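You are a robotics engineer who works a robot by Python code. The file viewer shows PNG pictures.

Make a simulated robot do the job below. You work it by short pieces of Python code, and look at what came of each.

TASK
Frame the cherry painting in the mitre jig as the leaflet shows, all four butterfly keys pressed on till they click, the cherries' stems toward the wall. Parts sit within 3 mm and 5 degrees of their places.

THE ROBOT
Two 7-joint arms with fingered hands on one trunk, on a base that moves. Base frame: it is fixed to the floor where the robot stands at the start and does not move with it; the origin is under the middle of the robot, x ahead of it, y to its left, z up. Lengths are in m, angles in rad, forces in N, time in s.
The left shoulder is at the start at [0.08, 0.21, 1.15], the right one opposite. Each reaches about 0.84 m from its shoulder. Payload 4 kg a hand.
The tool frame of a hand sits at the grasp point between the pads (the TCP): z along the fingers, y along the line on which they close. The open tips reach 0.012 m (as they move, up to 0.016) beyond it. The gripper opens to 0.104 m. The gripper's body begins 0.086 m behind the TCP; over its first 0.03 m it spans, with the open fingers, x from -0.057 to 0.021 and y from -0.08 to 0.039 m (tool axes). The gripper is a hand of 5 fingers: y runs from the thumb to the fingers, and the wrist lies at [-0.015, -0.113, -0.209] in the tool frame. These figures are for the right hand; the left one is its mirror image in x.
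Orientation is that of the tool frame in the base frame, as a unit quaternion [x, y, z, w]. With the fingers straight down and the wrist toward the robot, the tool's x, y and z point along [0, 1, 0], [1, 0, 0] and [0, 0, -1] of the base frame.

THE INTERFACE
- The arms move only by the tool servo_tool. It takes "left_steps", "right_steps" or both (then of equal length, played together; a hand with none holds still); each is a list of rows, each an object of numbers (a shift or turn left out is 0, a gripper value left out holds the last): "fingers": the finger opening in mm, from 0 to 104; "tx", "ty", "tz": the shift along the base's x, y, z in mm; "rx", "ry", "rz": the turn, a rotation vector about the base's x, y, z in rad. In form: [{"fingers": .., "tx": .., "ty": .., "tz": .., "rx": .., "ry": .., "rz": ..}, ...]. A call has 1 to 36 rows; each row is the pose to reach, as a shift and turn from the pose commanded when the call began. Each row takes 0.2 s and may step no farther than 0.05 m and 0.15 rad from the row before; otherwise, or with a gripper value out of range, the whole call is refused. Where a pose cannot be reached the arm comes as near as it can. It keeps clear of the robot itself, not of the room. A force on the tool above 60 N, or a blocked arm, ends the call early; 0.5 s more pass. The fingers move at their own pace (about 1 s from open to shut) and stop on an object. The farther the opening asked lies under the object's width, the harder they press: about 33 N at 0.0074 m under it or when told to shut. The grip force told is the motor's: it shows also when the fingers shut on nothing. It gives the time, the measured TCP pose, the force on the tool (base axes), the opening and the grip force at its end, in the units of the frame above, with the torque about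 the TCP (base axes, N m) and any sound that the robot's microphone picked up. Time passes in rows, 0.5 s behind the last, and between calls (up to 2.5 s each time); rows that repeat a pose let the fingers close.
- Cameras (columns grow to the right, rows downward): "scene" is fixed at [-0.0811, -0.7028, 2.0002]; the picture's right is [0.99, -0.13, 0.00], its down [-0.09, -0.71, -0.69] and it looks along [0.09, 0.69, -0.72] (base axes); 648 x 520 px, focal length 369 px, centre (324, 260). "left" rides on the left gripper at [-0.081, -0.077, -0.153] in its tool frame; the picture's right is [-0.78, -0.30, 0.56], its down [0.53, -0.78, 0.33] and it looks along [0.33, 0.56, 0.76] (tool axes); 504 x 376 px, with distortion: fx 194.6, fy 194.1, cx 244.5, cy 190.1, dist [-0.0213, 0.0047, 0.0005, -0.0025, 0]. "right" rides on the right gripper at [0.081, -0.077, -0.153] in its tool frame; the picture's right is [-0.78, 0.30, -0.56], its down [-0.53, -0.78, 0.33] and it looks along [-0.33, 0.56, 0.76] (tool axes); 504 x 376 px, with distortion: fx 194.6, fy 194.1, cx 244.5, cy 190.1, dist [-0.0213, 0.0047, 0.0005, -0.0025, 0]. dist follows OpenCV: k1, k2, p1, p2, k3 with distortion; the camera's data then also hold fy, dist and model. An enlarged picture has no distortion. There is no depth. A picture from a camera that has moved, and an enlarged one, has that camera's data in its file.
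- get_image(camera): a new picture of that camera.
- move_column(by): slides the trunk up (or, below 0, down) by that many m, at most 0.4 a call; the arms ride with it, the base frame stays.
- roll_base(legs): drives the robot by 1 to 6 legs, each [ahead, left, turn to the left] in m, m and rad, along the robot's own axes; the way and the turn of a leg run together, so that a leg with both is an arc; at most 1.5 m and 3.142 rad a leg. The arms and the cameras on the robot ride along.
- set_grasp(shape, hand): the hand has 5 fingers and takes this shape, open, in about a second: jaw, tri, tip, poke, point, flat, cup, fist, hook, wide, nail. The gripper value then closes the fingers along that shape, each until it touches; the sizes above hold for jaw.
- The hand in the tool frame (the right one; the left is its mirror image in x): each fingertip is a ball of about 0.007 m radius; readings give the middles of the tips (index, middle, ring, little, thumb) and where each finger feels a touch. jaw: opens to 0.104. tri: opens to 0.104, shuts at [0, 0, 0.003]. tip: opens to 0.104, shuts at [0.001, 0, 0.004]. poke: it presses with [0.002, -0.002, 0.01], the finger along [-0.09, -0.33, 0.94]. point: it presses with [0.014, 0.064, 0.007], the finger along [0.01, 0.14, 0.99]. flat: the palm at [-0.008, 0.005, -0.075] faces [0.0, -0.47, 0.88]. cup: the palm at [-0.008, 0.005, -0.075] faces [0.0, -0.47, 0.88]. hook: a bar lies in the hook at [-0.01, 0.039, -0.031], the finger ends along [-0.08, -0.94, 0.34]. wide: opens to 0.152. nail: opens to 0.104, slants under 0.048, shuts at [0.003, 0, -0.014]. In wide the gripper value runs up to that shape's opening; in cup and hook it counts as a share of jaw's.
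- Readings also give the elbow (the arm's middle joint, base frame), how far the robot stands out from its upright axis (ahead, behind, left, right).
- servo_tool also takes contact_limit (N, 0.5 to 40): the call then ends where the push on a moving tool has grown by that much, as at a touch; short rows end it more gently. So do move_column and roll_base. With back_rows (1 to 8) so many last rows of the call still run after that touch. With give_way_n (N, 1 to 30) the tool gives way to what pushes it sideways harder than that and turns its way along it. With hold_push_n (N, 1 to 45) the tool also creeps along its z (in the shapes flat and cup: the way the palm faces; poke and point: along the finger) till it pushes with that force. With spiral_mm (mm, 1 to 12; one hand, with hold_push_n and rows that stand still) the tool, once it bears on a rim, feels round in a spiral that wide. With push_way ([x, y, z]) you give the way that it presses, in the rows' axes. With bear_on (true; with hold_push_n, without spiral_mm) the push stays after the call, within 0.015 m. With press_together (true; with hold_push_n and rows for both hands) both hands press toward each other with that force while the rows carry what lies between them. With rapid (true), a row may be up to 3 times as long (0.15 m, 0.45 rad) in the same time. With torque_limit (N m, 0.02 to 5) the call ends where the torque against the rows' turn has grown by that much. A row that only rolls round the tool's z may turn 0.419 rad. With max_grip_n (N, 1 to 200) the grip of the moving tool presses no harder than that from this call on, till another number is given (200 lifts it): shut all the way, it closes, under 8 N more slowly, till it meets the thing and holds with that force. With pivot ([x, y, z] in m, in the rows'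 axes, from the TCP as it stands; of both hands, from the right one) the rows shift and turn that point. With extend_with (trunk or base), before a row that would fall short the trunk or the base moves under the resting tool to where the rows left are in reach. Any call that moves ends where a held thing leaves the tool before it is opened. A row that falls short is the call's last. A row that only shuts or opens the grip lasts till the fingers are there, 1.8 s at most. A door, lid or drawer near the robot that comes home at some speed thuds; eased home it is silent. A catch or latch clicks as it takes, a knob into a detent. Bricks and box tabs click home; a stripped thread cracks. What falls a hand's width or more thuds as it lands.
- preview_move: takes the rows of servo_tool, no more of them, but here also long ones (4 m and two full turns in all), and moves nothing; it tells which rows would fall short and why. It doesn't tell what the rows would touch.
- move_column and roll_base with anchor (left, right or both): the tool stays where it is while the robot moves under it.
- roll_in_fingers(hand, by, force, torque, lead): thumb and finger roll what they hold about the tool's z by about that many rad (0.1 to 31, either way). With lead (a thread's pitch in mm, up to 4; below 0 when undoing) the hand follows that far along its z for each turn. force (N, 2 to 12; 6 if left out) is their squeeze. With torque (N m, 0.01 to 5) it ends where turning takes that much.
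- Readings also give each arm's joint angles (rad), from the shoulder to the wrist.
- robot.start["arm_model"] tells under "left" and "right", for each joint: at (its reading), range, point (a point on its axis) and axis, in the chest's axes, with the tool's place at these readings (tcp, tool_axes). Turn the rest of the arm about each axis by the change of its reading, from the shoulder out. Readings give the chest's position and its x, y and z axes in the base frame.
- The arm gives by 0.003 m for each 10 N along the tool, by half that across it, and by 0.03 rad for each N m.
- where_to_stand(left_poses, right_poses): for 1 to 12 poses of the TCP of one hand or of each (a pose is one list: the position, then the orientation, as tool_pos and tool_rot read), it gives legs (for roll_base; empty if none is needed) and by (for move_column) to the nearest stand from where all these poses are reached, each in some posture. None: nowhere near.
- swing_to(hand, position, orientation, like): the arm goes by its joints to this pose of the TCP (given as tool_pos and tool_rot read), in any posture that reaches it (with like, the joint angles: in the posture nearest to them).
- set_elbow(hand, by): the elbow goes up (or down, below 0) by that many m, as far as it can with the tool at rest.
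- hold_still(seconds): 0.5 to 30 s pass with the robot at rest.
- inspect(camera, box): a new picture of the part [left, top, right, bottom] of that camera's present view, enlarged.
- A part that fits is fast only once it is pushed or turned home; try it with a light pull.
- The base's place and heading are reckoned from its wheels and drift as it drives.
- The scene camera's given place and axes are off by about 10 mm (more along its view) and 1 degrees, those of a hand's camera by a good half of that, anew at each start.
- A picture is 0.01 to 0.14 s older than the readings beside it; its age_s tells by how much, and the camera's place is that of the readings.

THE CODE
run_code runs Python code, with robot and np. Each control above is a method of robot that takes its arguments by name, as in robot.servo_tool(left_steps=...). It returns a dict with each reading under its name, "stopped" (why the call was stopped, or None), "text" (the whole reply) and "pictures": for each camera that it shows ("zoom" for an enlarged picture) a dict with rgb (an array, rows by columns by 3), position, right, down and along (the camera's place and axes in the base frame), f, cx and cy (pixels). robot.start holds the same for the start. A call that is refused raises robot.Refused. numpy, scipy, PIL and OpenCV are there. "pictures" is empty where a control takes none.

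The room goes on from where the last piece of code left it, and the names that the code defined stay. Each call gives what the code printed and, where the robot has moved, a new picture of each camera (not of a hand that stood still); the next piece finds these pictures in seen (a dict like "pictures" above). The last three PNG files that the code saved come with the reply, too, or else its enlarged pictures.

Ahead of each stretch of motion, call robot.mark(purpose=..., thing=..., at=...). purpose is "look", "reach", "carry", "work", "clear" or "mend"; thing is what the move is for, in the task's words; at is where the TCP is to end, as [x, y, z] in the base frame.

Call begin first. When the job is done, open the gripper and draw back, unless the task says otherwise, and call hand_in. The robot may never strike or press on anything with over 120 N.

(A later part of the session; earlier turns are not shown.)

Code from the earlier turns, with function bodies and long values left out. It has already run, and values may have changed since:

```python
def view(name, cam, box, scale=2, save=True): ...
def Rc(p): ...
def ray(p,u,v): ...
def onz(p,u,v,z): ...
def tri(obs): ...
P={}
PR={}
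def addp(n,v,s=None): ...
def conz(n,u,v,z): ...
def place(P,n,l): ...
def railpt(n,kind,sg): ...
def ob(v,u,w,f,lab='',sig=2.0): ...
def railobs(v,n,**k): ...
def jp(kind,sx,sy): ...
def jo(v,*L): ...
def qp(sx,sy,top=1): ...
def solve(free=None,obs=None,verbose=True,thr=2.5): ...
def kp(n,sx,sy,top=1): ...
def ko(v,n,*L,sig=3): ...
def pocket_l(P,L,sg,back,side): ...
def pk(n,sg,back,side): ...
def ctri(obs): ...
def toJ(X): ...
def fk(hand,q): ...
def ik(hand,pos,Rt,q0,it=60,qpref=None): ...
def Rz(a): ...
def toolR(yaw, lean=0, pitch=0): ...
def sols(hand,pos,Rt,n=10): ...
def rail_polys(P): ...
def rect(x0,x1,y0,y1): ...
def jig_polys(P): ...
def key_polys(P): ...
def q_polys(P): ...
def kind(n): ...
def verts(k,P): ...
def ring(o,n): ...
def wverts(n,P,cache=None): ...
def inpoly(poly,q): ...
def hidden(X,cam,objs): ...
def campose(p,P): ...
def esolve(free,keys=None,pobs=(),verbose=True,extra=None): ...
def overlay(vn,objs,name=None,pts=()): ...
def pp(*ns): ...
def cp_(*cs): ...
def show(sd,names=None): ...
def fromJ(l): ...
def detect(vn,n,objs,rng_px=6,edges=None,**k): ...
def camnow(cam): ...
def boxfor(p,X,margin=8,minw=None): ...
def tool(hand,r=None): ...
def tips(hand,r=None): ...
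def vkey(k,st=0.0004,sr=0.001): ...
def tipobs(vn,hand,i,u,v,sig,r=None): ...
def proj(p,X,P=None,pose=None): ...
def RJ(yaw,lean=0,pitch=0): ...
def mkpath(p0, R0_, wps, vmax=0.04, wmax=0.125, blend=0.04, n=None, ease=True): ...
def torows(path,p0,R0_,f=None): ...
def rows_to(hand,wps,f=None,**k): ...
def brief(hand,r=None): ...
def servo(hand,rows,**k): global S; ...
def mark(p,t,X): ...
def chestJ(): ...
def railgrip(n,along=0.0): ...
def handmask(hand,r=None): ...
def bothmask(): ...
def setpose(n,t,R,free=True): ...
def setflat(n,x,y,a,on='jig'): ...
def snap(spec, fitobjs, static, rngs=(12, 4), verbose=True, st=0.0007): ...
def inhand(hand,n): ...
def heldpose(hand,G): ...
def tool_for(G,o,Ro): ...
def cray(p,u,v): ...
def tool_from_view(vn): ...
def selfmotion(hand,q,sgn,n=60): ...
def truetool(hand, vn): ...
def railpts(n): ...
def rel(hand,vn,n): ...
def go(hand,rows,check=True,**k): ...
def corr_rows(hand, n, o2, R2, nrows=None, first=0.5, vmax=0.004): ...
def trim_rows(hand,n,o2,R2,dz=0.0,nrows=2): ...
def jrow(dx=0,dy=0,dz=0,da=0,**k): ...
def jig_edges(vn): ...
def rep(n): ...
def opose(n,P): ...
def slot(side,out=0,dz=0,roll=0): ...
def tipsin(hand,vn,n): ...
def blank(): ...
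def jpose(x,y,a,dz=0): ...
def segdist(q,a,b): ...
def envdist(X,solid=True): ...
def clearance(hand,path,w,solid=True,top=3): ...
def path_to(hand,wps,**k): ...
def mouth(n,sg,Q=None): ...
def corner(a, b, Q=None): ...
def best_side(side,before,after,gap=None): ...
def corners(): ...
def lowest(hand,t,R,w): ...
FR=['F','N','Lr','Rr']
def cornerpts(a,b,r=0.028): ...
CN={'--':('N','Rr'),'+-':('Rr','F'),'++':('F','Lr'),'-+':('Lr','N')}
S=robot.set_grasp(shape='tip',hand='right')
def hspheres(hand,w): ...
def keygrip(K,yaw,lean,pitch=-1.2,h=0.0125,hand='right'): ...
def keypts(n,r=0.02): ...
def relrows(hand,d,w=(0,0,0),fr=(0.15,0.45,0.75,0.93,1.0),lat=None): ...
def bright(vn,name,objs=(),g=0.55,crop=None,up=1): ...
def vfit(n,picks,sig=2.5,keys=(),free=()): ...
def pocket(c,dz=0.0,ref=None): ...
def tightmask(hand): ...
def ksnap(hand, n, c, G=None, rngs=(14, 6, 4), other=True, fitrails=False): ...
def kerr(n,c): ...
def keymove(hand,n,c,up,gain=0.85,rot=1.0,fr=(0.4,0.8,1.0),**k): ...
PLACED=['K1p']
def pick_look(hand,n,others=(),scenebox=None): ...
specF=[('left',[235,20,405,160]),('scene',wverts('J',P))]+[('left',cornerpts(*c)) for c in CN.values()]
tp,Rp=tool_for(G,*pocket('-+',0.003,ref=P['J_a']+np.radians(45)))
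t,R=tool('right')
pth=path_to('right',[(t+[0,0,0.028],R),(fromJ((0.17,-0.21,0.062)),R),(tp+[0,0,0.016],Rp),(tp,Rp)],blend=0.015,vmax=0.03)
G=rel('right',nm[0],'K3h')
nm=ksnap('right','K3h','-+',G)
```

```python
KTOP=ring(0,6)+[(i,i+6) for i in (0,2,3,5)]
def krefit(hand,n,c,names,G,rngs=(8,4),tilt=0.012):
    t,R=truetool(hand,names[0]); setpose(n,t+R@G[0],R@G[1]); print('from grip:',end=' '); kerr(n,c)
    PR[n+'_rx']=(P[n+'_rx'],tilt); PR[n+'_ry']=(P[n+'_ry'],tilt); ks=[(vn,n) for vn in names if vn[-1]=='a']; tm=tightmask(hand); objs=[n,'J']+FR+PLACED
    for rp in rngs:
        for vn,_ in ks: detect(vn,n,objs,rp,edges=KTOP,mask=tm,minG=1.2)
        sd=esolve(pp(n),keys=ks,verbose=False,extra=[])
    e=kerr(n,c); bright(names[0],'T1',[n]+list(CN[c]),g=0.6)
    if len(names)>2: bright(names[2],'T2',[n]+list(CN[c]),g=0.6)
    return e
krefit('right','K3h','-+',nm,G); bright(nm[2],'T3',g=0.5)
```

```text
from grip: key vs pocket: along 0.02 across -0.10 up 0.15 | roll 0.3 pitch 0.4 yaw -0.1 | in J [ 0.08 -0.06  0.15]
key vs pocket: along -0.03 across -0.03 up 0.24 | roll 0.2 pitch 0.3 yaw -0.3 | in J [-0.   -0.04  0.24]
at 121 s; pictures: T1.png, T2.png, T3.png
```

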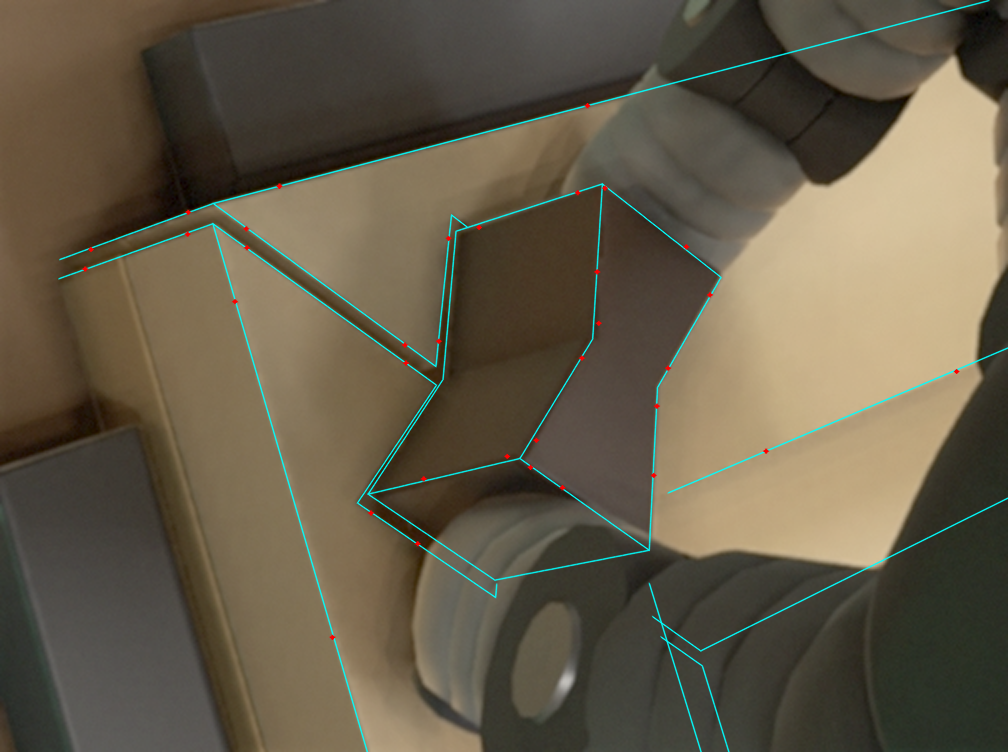

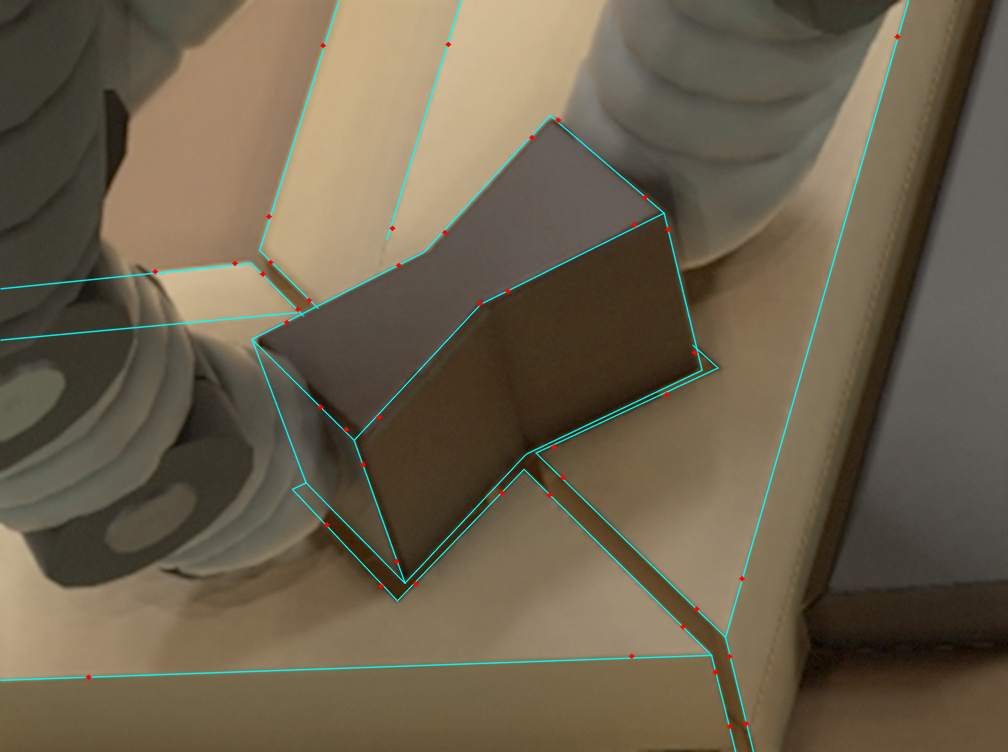

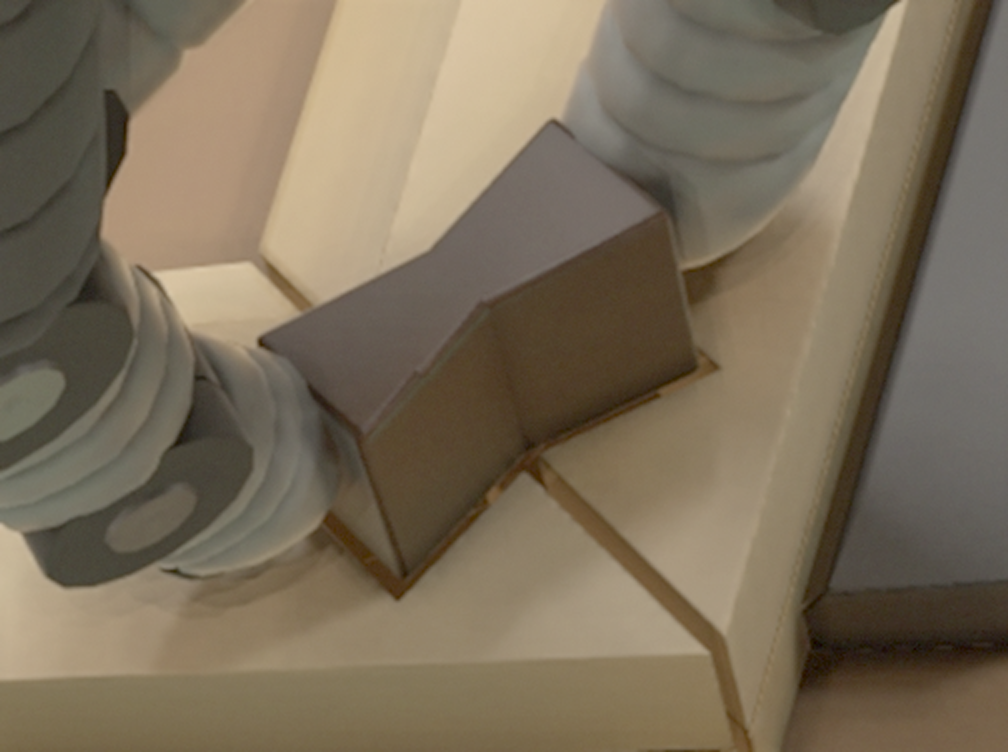

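```python
servo('right',[dict(tz=-0.6*k) for k in range(1,5)],contact_limit=3)
setpose('K3h',*heldpose('right',G)); nm=ksnap('right','K3h','-+',G,rngs=(4,)); krefit('right','K3h','-+',nm,G); bright(nm[2],'T2',g=0.5)
```

```text
right stop: stopped in row 4 (right hand): the force on the tool changed by as much as was asked; the commanded pose now lies on the row's line, as far along as the tool got | J [-0.0642  0.064   0.044 ] yaw 45.32 z [ 0.137 -0.062 -0.989] F [0.6, 0.4, 0.7] M [-0.02, 0.04, 0.01] w 0.0173 gf 5.4 t 122.2
    right_fingertips: [[-0.0002, 0.0147, 0.0042], [-0.009, -0.0026, -0.0585], [-0.0249, -0.0049, -0.0668], [-0.0376, -0.0042, -0.0704], [0.0001, -0.0168, 0.0028]]
    right_touch: [[-0.0006, 0.0112, 0.0044], -, -, -, [0.0007, -0.0131, 0.0051]]
    right_joint angles: [-0.902, -0.005, -0.147, 1.641, -0.333, -0.997, 0.304]
    right_elbow: [0.3042, -0.0409, 1.0085]
    right joints allow a turn about the tool's z of: [2.793, -3.491]
    stopped in row 4 (right hand): the force on the tool changed by as much as was asked; the commanded pose now lies on the row's line, as far along as the tool got
edges {'R150a:K3h': (10, 1.2), 'L150a:K3h': (10, 0.7)}
K3h J(mm) [-64.07  65.43  30.39] ang 45.32 tilt [-0.08  0.29]
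key vs pocket: along 0.78 across 0.23 up -0.61 | roll -0.1 pitch 0.3 yaw -0.4 | in J [ 0.38  0.72 -0.61]
sd [0.09, 0.1, 5.76, 0.09, 5.81, 5.99]
from grip: key vs pocket: along 0.76 across 0.16 up -0.88 | roll 0.3 pitch 0.6 yaw -0.2 | in J [ 0.42  0.65 -0.88]
key vs pocket: along 0.77 across 0.35 up -0.59 | roll 0.3 pitch 0.4 yaw -0.4 | in J [ 0.29  0.79 -0.59]
at 122 s; pictures: scene, T1.png, T2.png
```

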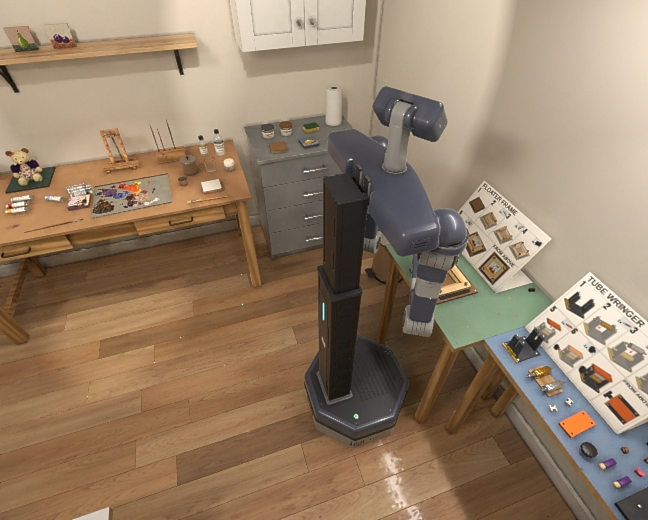

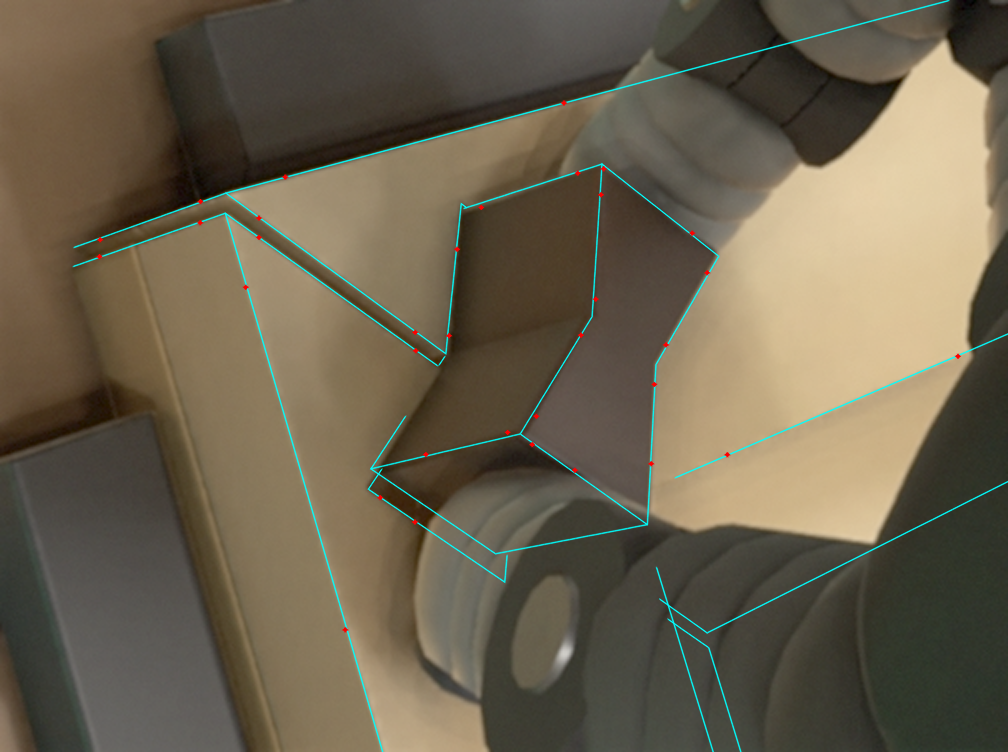

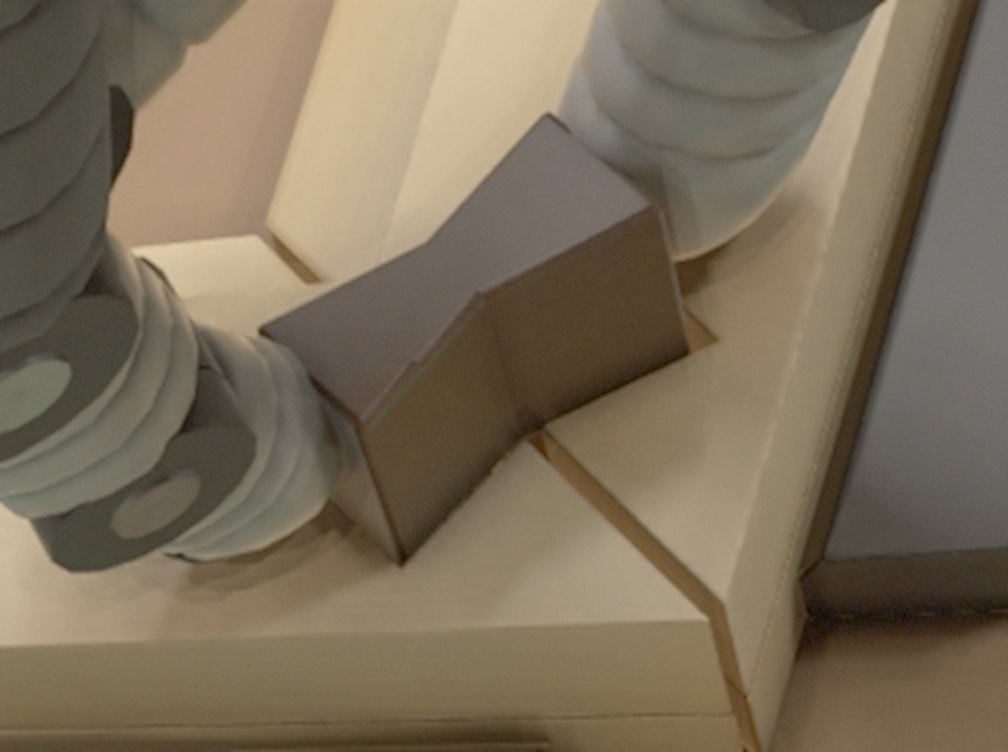

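```python
servo('right',[jrow(-0.15,-0.35,0),jrow(-0.3,-0.7,0)])
setpose('K3h',*heldpose('right',G)); nm=ksnap('right','K3h','-+',G,rngs=(4,),fitrails=False); krefit('right','K3h','-+',nm,G); bright(nm[2],'T2',g=0.5)
```

```text
right stop: None | J [-0.0639  0.0637  0.0441] yaw 45.32 z [ 0.137 -0.062 -0.989] F [1.3, -0.6, 1.7] M [-0.02, 0.0, -0.01] w 0.0172 gf 5.9 t 122.6
    right_fingertips: [[-0.0002, 0.0147, 0.0042], [-0.009, -0.0026, -0.0585], [-0.0249, -0.0049, -0.0668], [-0.0376, -0.0042, -0.0704], [0.0001, -0.0168, 0.0028]]
    right_touch: [[0.0005, 0.0111, 0.004], -, -, -, [0.0003, -0.013, 0.005]]
    right_joint angles: [-0.902, -0.005, -0.145, 1.641, -0.332, -0.997, 0.3]
    right_elbow: [0.3042, -0.0409, 1.0085]
    right joints allow a turn about the tool's z of: [2.793, -3.491]
edges {'R151a:K3h': (11, 0.8), 'L151a:K3h': (11, 1.4)}
K3h J(mm) [-64.02  65.09  30.47] ang 45.20 tilt [0.37 0.92]
key vs pocket: along 0.57 across -0.04 up -0.53 | roll 0.4 pitch 0.9 yaw -0.5 | in J [ 0.43  0.38 -0.53]
sd [0.09, 0.07, 5.44, 0.08, 5.14, 6.3]
from grip: key vs pocket: along 0.55 across -0.15 up -0.35 | roll 0.4 pitch 0.5 yaw -0.1 | in J [ 0.49  0.29 -0.35]
key vs pocket: along 0.84 across -0.01 up -0.54 | roll 0.4 pitch 0.1 yaw -1.2 | in J [ 0.59  0.6  -0.54]
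at 123 s; pictures: scene, T1.png, T2.png
```

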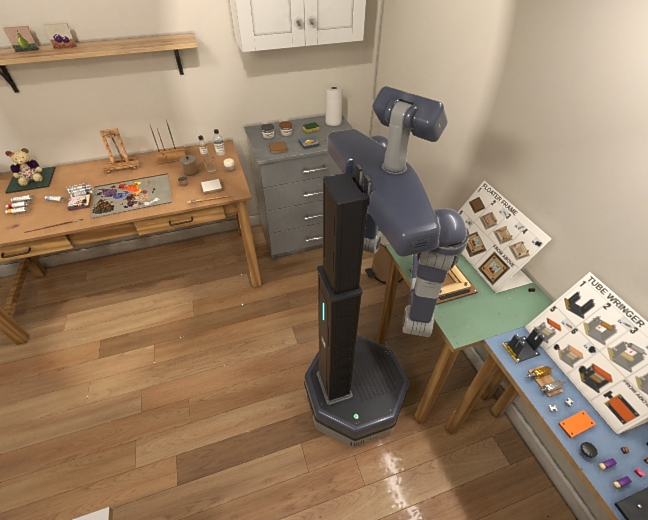

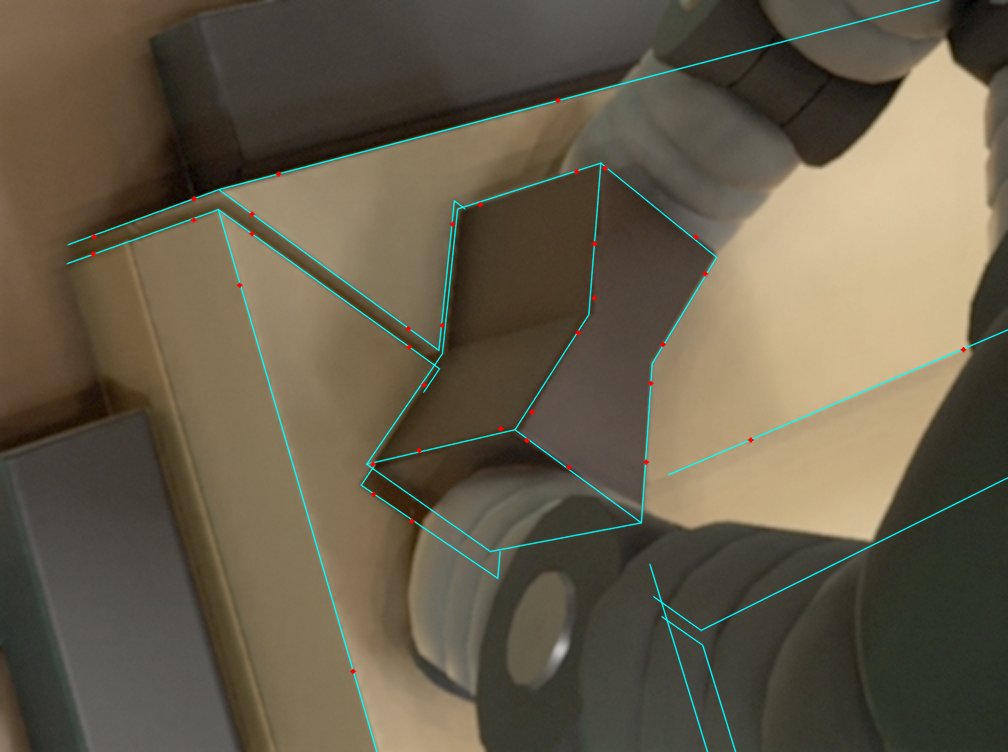

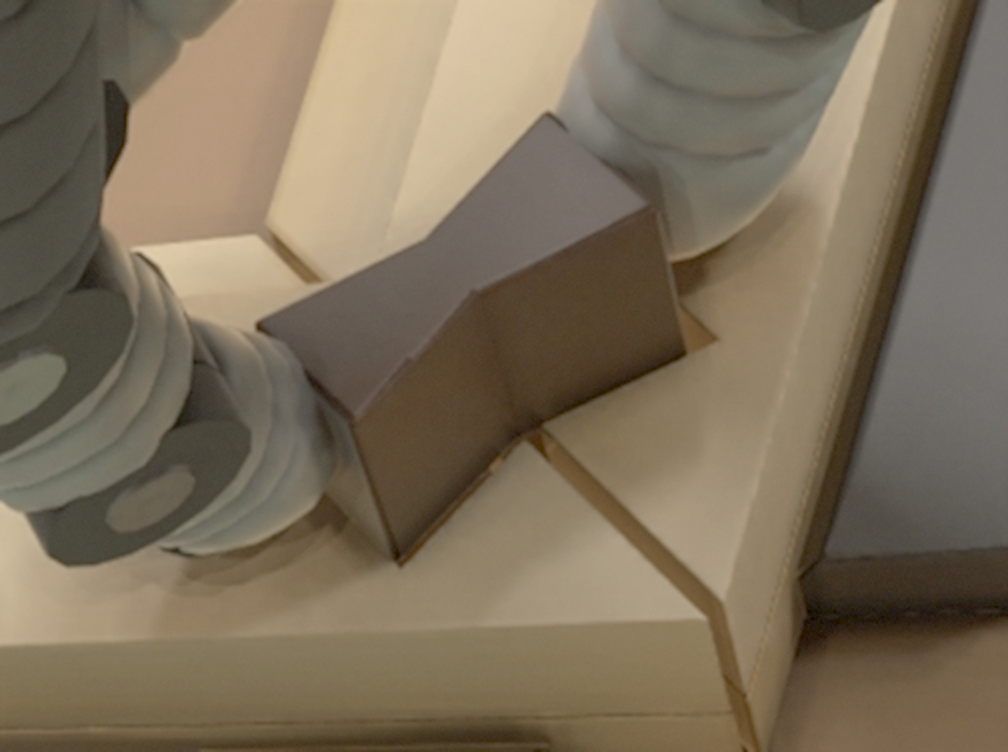

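```python
import inspect as _i
nm=ksnap('right','K3h','-+',G,rngs=(8,4)) if False else None
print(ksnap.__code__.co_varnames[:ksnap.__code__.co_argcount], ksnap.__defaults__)
print(CN)
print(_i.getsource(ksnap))
```

```text
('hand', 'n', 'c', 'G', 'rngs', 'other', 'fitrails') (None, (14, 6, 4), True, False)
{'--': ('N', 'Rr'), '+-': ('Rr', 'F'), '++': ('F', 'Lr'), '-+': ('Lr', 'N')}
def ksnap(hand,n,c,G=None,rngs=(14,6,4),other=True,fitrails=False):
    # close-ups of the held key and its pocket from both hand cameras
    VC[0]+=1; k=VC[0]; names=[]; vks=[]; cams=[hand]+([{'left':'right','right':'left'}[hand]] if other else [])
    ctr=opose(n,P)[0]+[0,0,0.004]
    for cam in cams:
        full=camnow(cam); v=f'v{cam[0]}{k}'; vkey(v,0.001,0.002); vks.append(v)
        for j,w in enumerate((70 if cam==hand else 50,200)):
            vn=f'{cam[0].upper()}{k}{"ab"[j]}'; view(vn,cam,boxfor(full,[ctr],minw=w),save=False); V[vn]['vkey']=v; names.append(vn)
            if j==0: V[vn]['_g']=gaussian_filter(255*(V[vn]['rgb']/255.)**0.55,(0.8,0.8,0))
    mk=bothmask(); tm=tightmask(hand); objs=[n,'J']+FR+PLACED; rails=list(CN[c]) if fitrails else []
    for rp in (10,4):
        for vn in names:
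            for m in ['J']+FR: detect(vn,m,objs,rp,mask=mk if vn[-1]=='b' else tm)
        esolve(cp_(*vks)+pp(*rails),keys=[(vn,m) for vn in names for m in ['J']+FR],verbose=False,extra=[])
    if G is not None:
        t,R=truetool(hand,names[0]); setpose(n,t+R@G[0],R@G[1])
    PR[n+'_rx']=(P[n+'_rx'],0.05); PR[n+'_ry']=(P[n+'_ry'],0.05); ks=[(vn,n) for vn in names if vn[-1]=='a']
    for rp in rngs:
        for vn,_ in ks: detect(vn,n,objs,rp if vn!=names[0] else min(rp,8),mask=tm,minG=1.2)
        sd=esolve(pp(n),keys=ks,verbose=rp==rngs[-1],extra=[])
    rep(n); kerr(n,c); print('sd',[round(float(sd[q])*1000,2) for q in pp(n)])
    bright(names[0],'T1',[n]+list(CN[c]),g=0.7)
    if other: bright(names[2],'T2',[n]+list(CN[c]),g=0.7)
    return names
at 123 s; pictures: none, as the robot has not moved
```

```python
nm=ksnap('right','K3h','-+',G,rngs=(8,4))
e=krefit('right','K3h','-+',nm,G)
bright(nm[0],'T3',[],g=0.6)
```

```text
edges {'R152a:K3h': (11, 0.9), 'L152a:K3h': (10, 1.4)}
K3h J(mm) [-63.88  65.14  30.4 ] ang 45.27 tilt [0.24 0.65]
key vs pocket: along 0.70 across -0.11 up -0.60 | roll 0.2 pitch 0.6 yaw -0.5 | in J [ 0.57  0.43 -0.6 ]
sd [0.12, 0.08, 5.43, 0.09, 5.76, 6.87]
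from grip: key vs pocket: along 0.62 across -0.19 up -0.53 | roll 0.4 pitch 0.5 yaw -0.1 | in J [ 0.57  0.31 -0.53]
key vs pocket: along 0.85 across 0.05 up -0.49 | roll 0.4 pitch 0.1 yaw -1.2 | in J [ 0.55  0.64 -0.49]
at 123 s; pictures: T1.png, T2.png, T3.png
```

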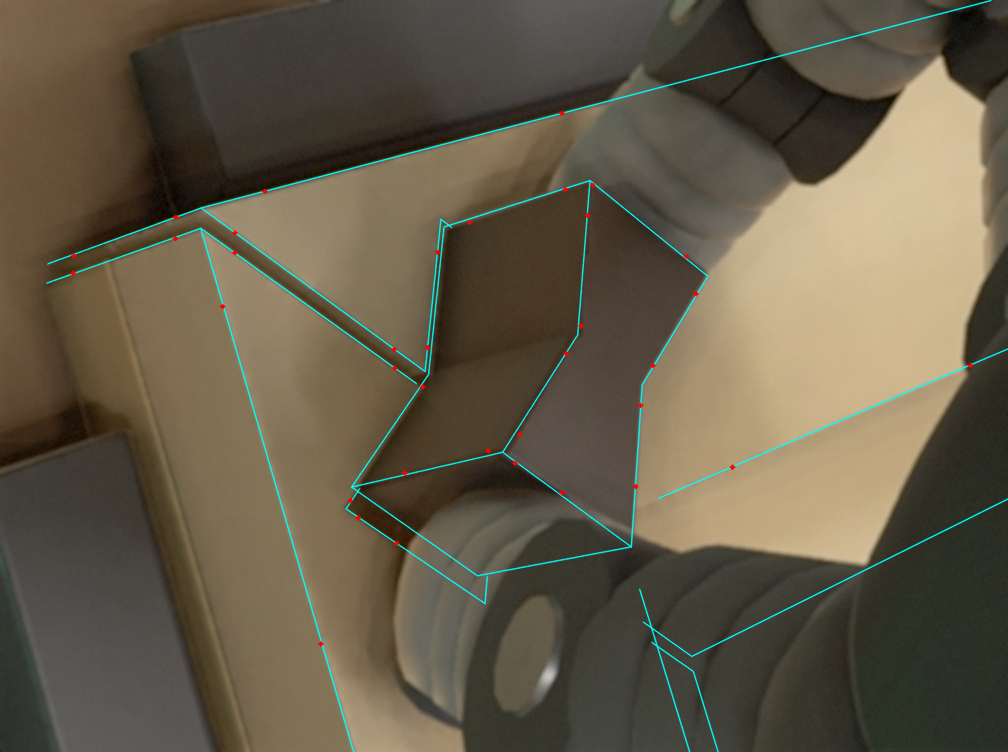

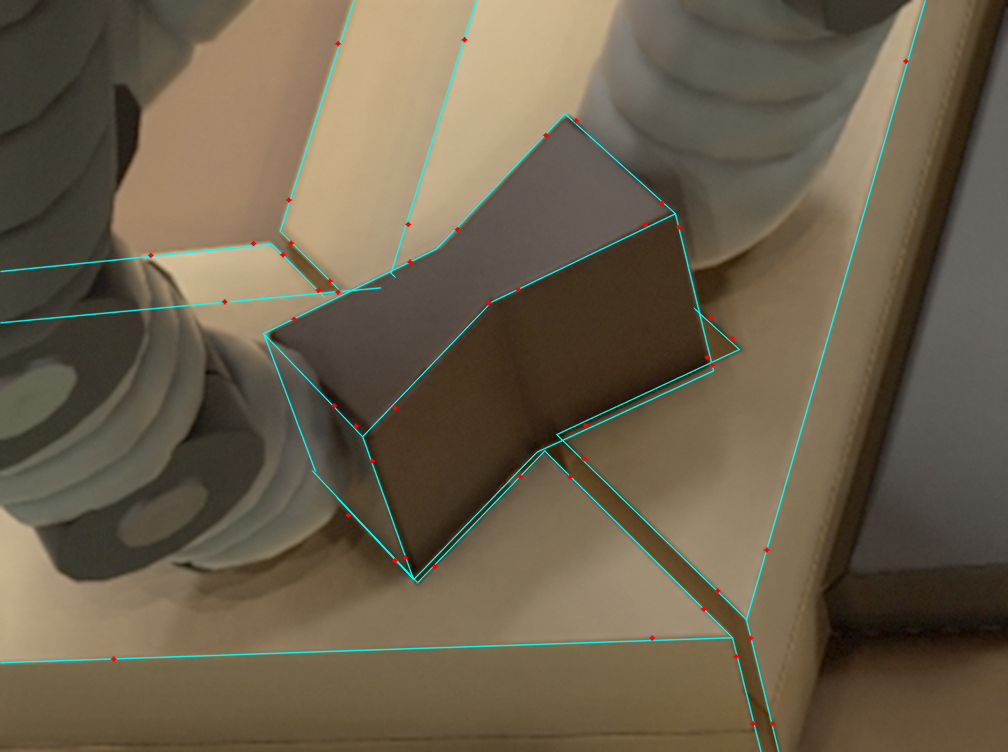

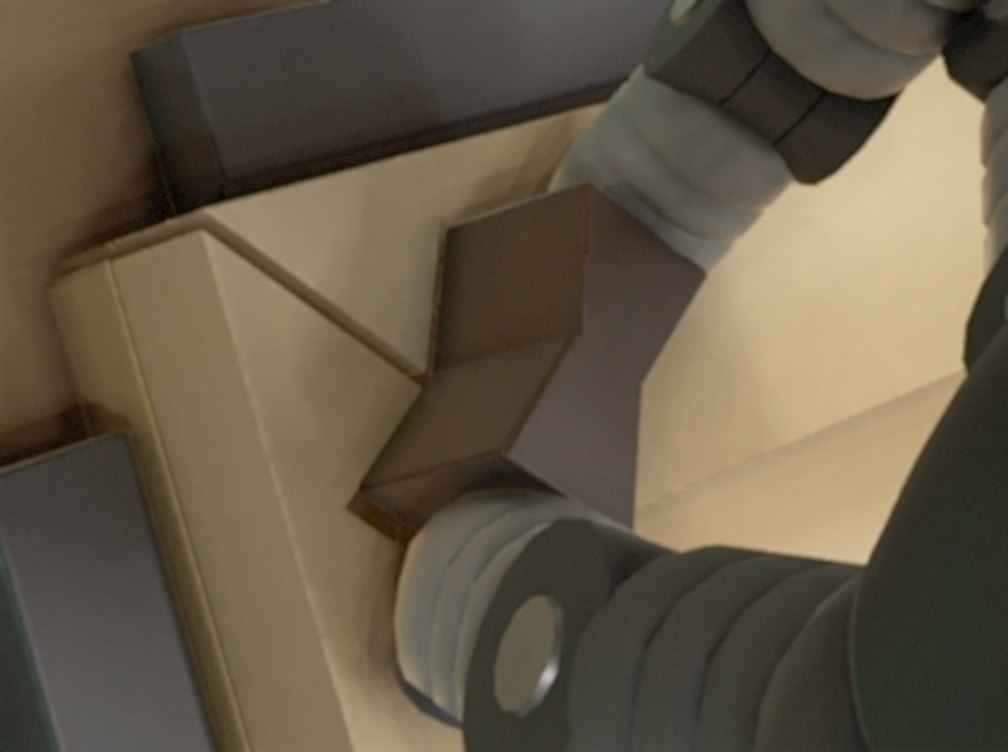

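```python
mark('carry','butterfly key',tool('right')[0])
rows=[jrow(-0.4,-0.4,0),jrow(-0.4,-0.4,0),jrow(-0.4,-0.4,0,fingers=22),jrow(-0.4,-0.4,0,fingers=25),jrow(-0.4,-0.4,0,fingers=27)]
servo('right',rows)
nm=ksnap('right','K3h','-+',None,rngs=(8,4))
bright(nm[0],'T1',[],g=0.6); bright(nm[2],'T2',[],g=0.6)
```

```text
right stop: None | J [-0.0638  0.0628  0.0446] yaw 45.32 z [ 0.137 -0.062 -0.989] F [0.9, 0.5, 1.9] M [0.01, 0.01, -0.04] w 0.0275 gf 0.0 t 124.3
    right_fingertips: [[0.0002, 0.0204, 0.0039], [-0.009, -0.0026, -0.0585], [-0.0249, -0.0049, -0.0668], [-0.0376, -0.0042, -0.0704], [0.0009, -0.0222, 0.0024]]
    right_touch: [-, -, -, -, [0.0041, -0.0252, 0.0114]]
    right_joint angles: [-0.902, -0.01, -0.145, 1.644, -0.333, -0.997, 0.3]
    right_elbow: [0.307, -0.0408, 1.0098]
    right joints allow a turn about the tool's z of: [2.793, -3.491]
edges {'R153a:K3h': (6, 0.6), 'L153a:K3h': (9, 1.1)}
K3h J(mm) [-63.9   64.54  29.9 ] ang 45.83 tilt [-2.13  0.96]
key vs pocket: along 0.26 across -0.51 up -1.09 | roll -2.1 pitch 1.0 yaw 0.1 | in J [ 0.55 -0.17 -1.09]
sd [0.09, 0.09, 6.46, 0.08, 9.93, 4.26]
at 124 s; pictures: scene, right, T1.png, T2.png
```

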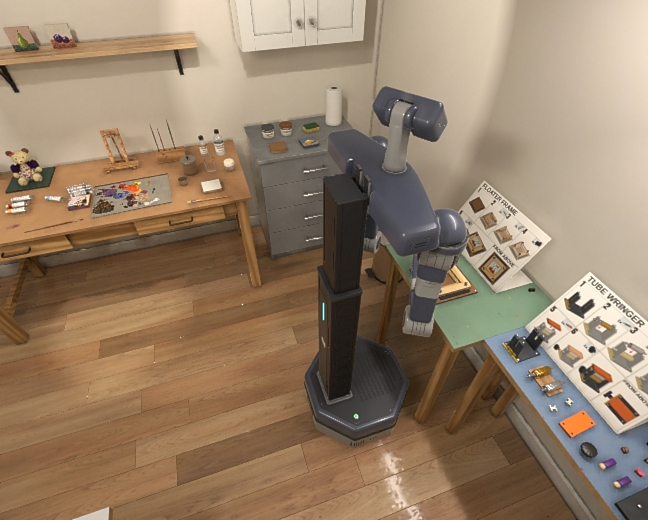

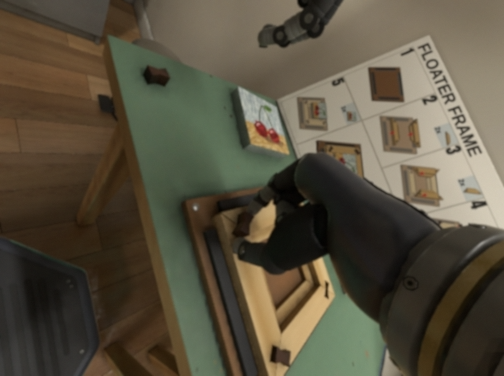

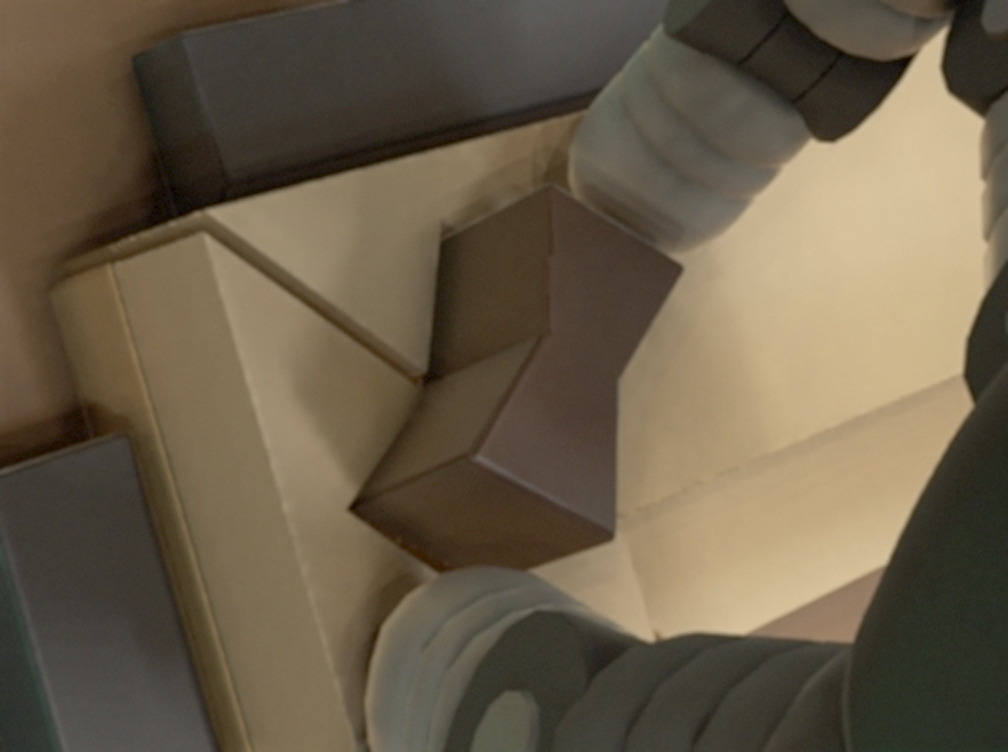

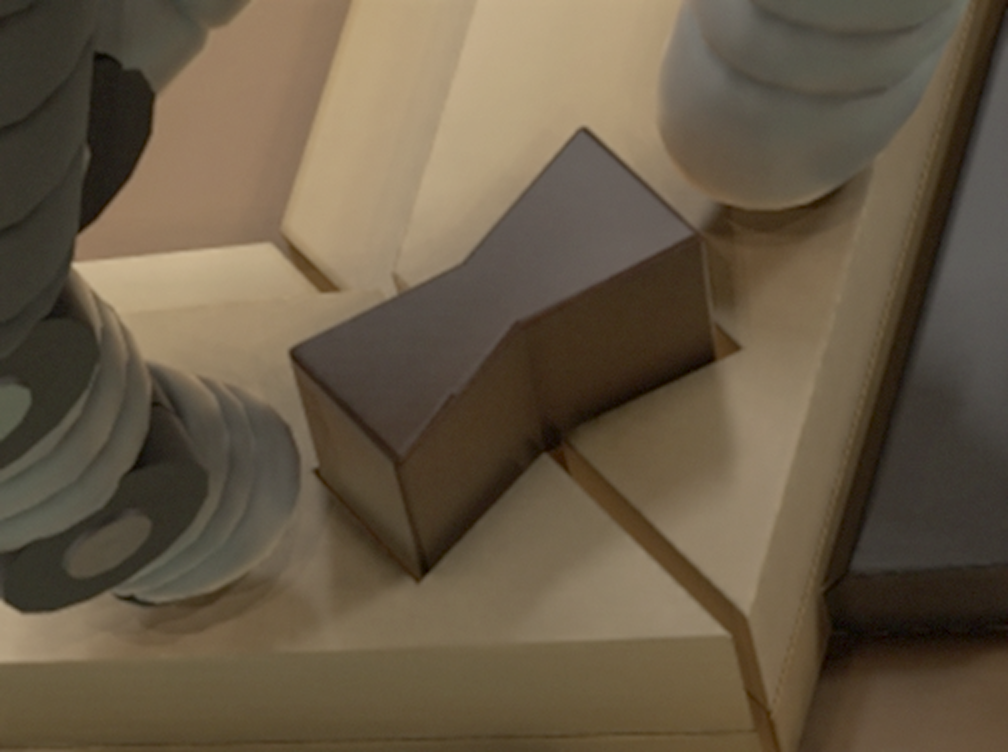

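```python
for q in ('rx','ry'): PR['K3h_'+q]=(0,0.2)
vfit('K3h',{nm[0]:{5:(476,457),4:(546,336),3:(554,185),2:(683,267),1:(618,378),0:(615,538)},nm[2]:{3:(402,457),4:(517,322),5:(700,233),0:(583,127),1:(466,262),2:(291,352)}})
kerr('K3h','-+')
bright(nm[0],'T1',['K3h','Lr','N'],g=0.6); bright(nm[2],'T2',['K3h','Lr','N'],g=0.6)
```

```text
K3h J(mm) [-64.71  65.39  29.61] ang 46.82 tilt [-3.81  0.15]
res [('5', [-3.0, 0.0]), ('4', [1.0, -2.0]), ('3', [-1.0, -6.0]), ('2', [-0.0, -0.0]), ('1', [-0.0, 2.0]), ('0', [-1.0, 5.0]), ('3', [-5.0, 3.0]), ('4', [3.0, -2.0]), ('5', [3.0, -4.0]), ('0', [-0.0, -2.0]), ('1', [-6.0, 3.0]), ('2', [-4.0, -0.0])] sd [0.29, 0.23, 8.01, 0.14, 17.45, 12.3]
key vs pocket: along 0.30 across 0.66 up -1.38 | roll -3.8 pitch 0.1 yaw 1.1 | in J [-0.27  0.67 -1.38]
at 124 s; pictures: T1.png, T2.png
```

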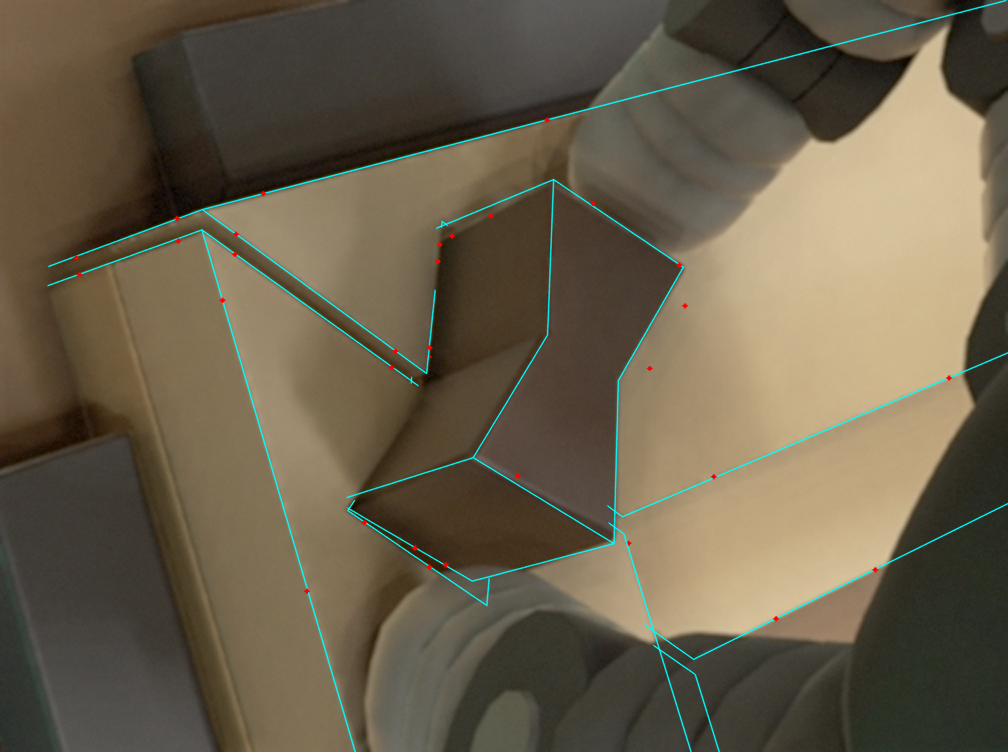

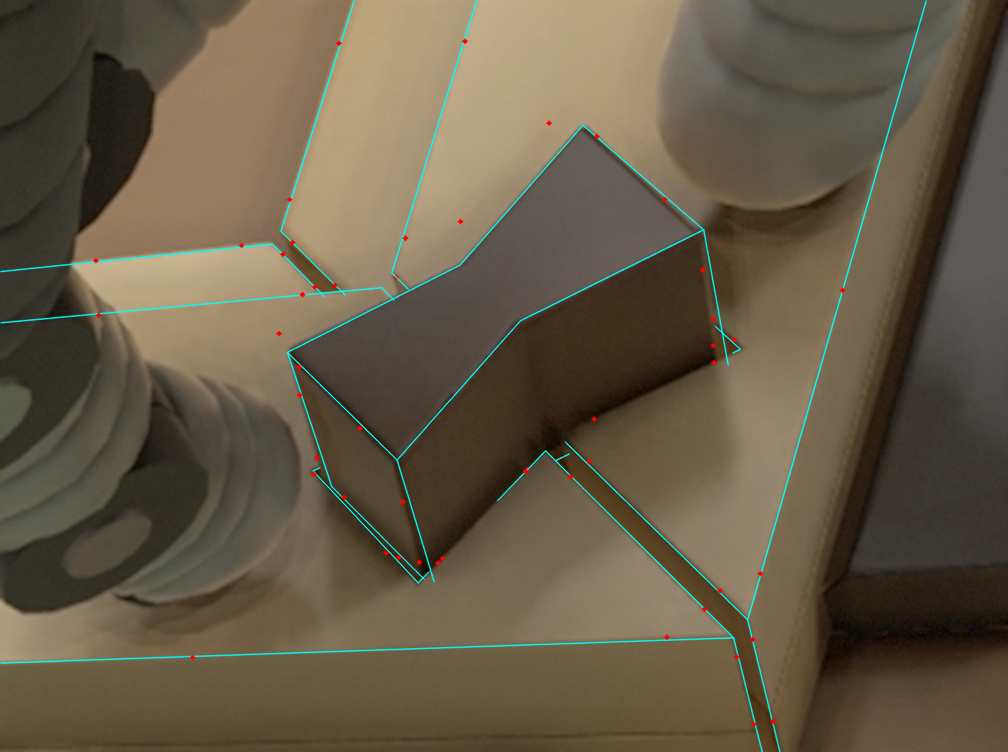

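```python
n='K3h'; ks=[(nm[0],n),(nm[2],n)]; tm=tightmask('right'); objs=[n,'J']+FR+PLACED
for rp in (12,6,4):
    for vn,_ in ks: detect(vn,n,objs,rp,mask=tm,minG=1.2)
    sd=esolve(pp(n),keys=ks,verbose=rp==4,extra=[])
rep(n); kerr(n,'-+')
print('tips in key frame',(tipsin('right',nm[0],n)*1000).round(1))
t,R=truetool('right',nm[0]); print('true-read',(Rz(-P['J_a'])@(t-tool('right')[0])*1000).round(2))
print('tips J',[(toJ(x)*1000).round(1) for x in np.array(S['right_fingertips'])[[0,4]]@R.T+t])
bright(nm[0],'T1',['K3h','Lr','N'],g=0.6); bright(nm[2],'T2',['K3h','Lr','N'],g=0.6)
print({k:round(v*1000,2) for k,v in P.items() if k.startswith('K') and '_' not in k})
```

```text
edges {'R153a:K3h': (10, 1.1), 'L153a:K3h': (10, 0.8)}
K3h J(mm) [-64.14  64.83  29.41] ang 46.06 tilt [-5.79  0.53]
key vs pocket: along 0.30 across -0.14 up -1.59 | roll -5.8 pitch 0.5 yaw 0.3 | in J [ 0.31  0.12 -1.59]
tips in key frame [[ 20.2  -4.   12.5]
 [ -6.3 -10.1  73.9]
 [-22.4  -2.3  11.7]]
true-read [1.01 0.49 0.41]
tips J [array([-48.1,  77.6,  42.1]), array([-78.8,  48. ,  41.5])]
{'Kl': 10.83, 'Kw': 6.27, 'Kn': 3.29, 'KH': 15.48}
at 124 s; pictures: T1.png, T2.png
```

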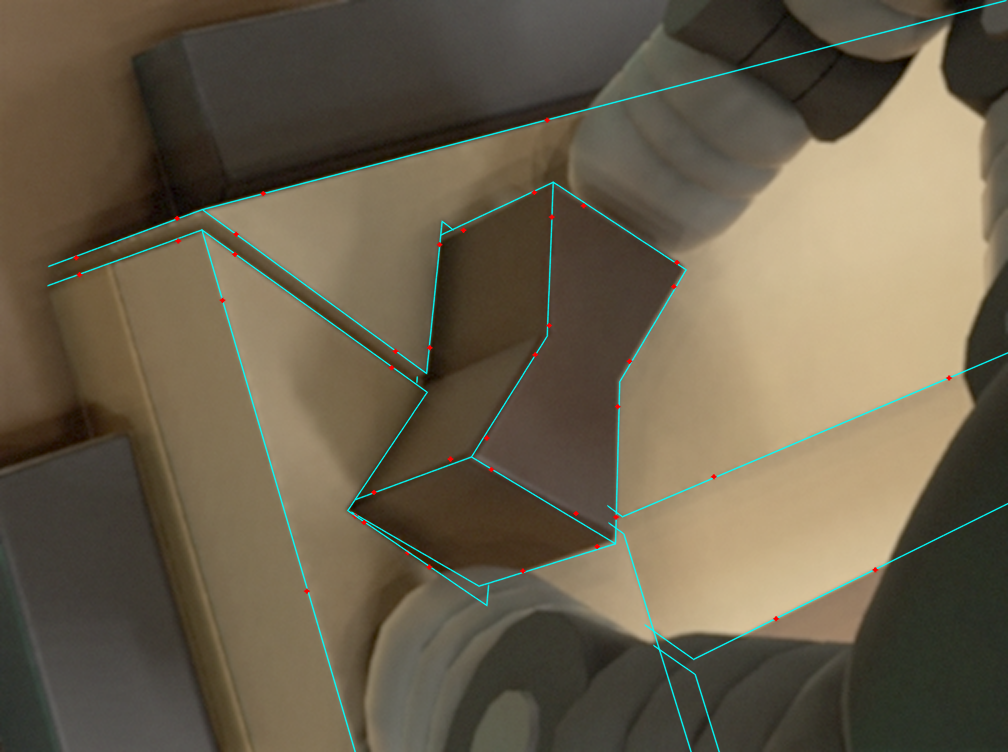

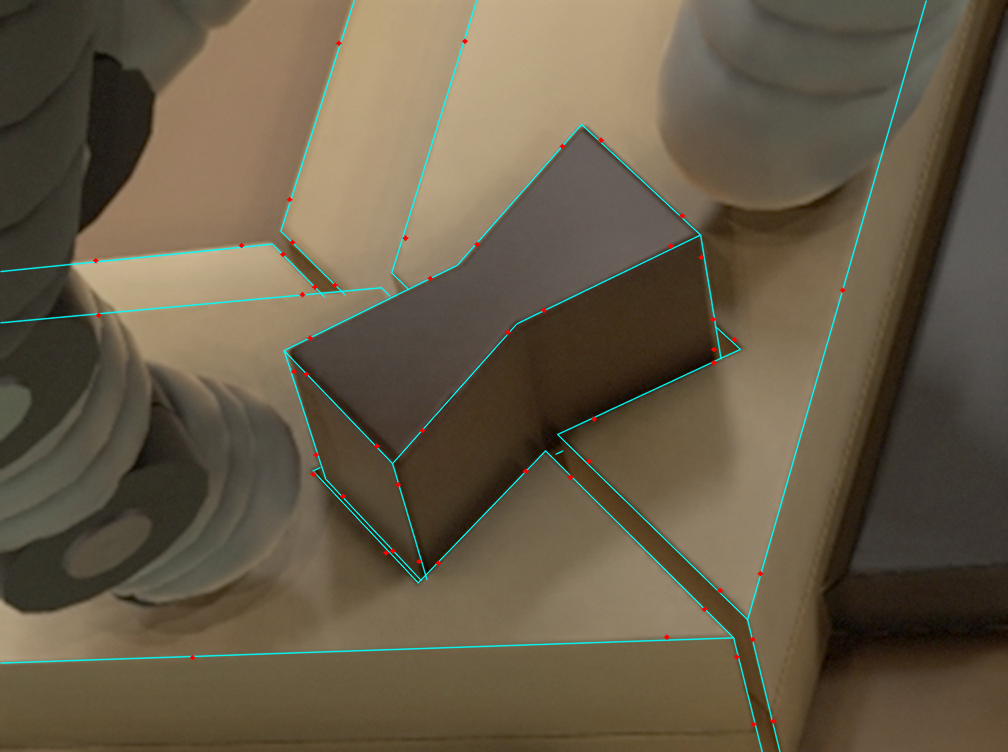

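```python
mark('work','butterfly key',tool('right')[0]+[0,0,0.017])
rows=[jrow(0,0,8,fingers=27),jrow(0.2,1.0,17,fingers=26),jrow(0.2,1.2,17.5,fingers=2)]
servo('right',rows)
nm=ksnap('right','K3h','-+',None,rngs=(6,4))
print('tips in key frame',(tipsin('right',nm[0],n)*1000).round(1))
bright(nm[0],'T1',[],g=0.6); bright(nm[2],'T2',[],g=0.6)
```

```text
right stop: None | J [-0.0646  0.0635  0.0625] yaw 45.32 z [ 0.137 -0.062 -0.989] F [0.3, -0.7, 0.2] M [0.02, -0.03, 0.0] w 0.0002 gf 6.1 t 126.5
    right_fingertips: [[0.0027, 0.0043, 0.0038], [-0.009, -0.0029, -0.0504], [-0.0254, -0.0068, -0.0582], [-0.0363, -0.0083, -0.063], [0.0, -0.006, 0.0025]]
    right_joint angles: [-0.901, 0.0, -0.148, 1.695, -0.323, -1.052, 0.283]
    right_elbow: [0.3088, -0.0353, 1.0097]
    right joints allow a turn about the tool's z of: [2.967, -3.665]
edges {'R154a:K3h': (10, 1.2), 'L154a:K3h': (10, 1.1)}
K3h J(mm) [-63.8   64.56  29.39] ang 46.12 tilt [-8.55  0.47]
key vs pocket: along 0.34 across -0.57 up -1.60 | roll -8.5 pitch 0.4 yaw 0.4 | in J [ 0.65 -0.15 -1.6 ]
sd [0.09, 0.08, 4.33, 0.09, 8.64, 4.48]
tips in key frame [[  3.8  -3.1  29.6]
 [ -6.5 -14.9  83.3]
 [ -6.6  -5.6  30.4]]
at 127 s; pictures: scene, right, T1.png, T2.png
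```

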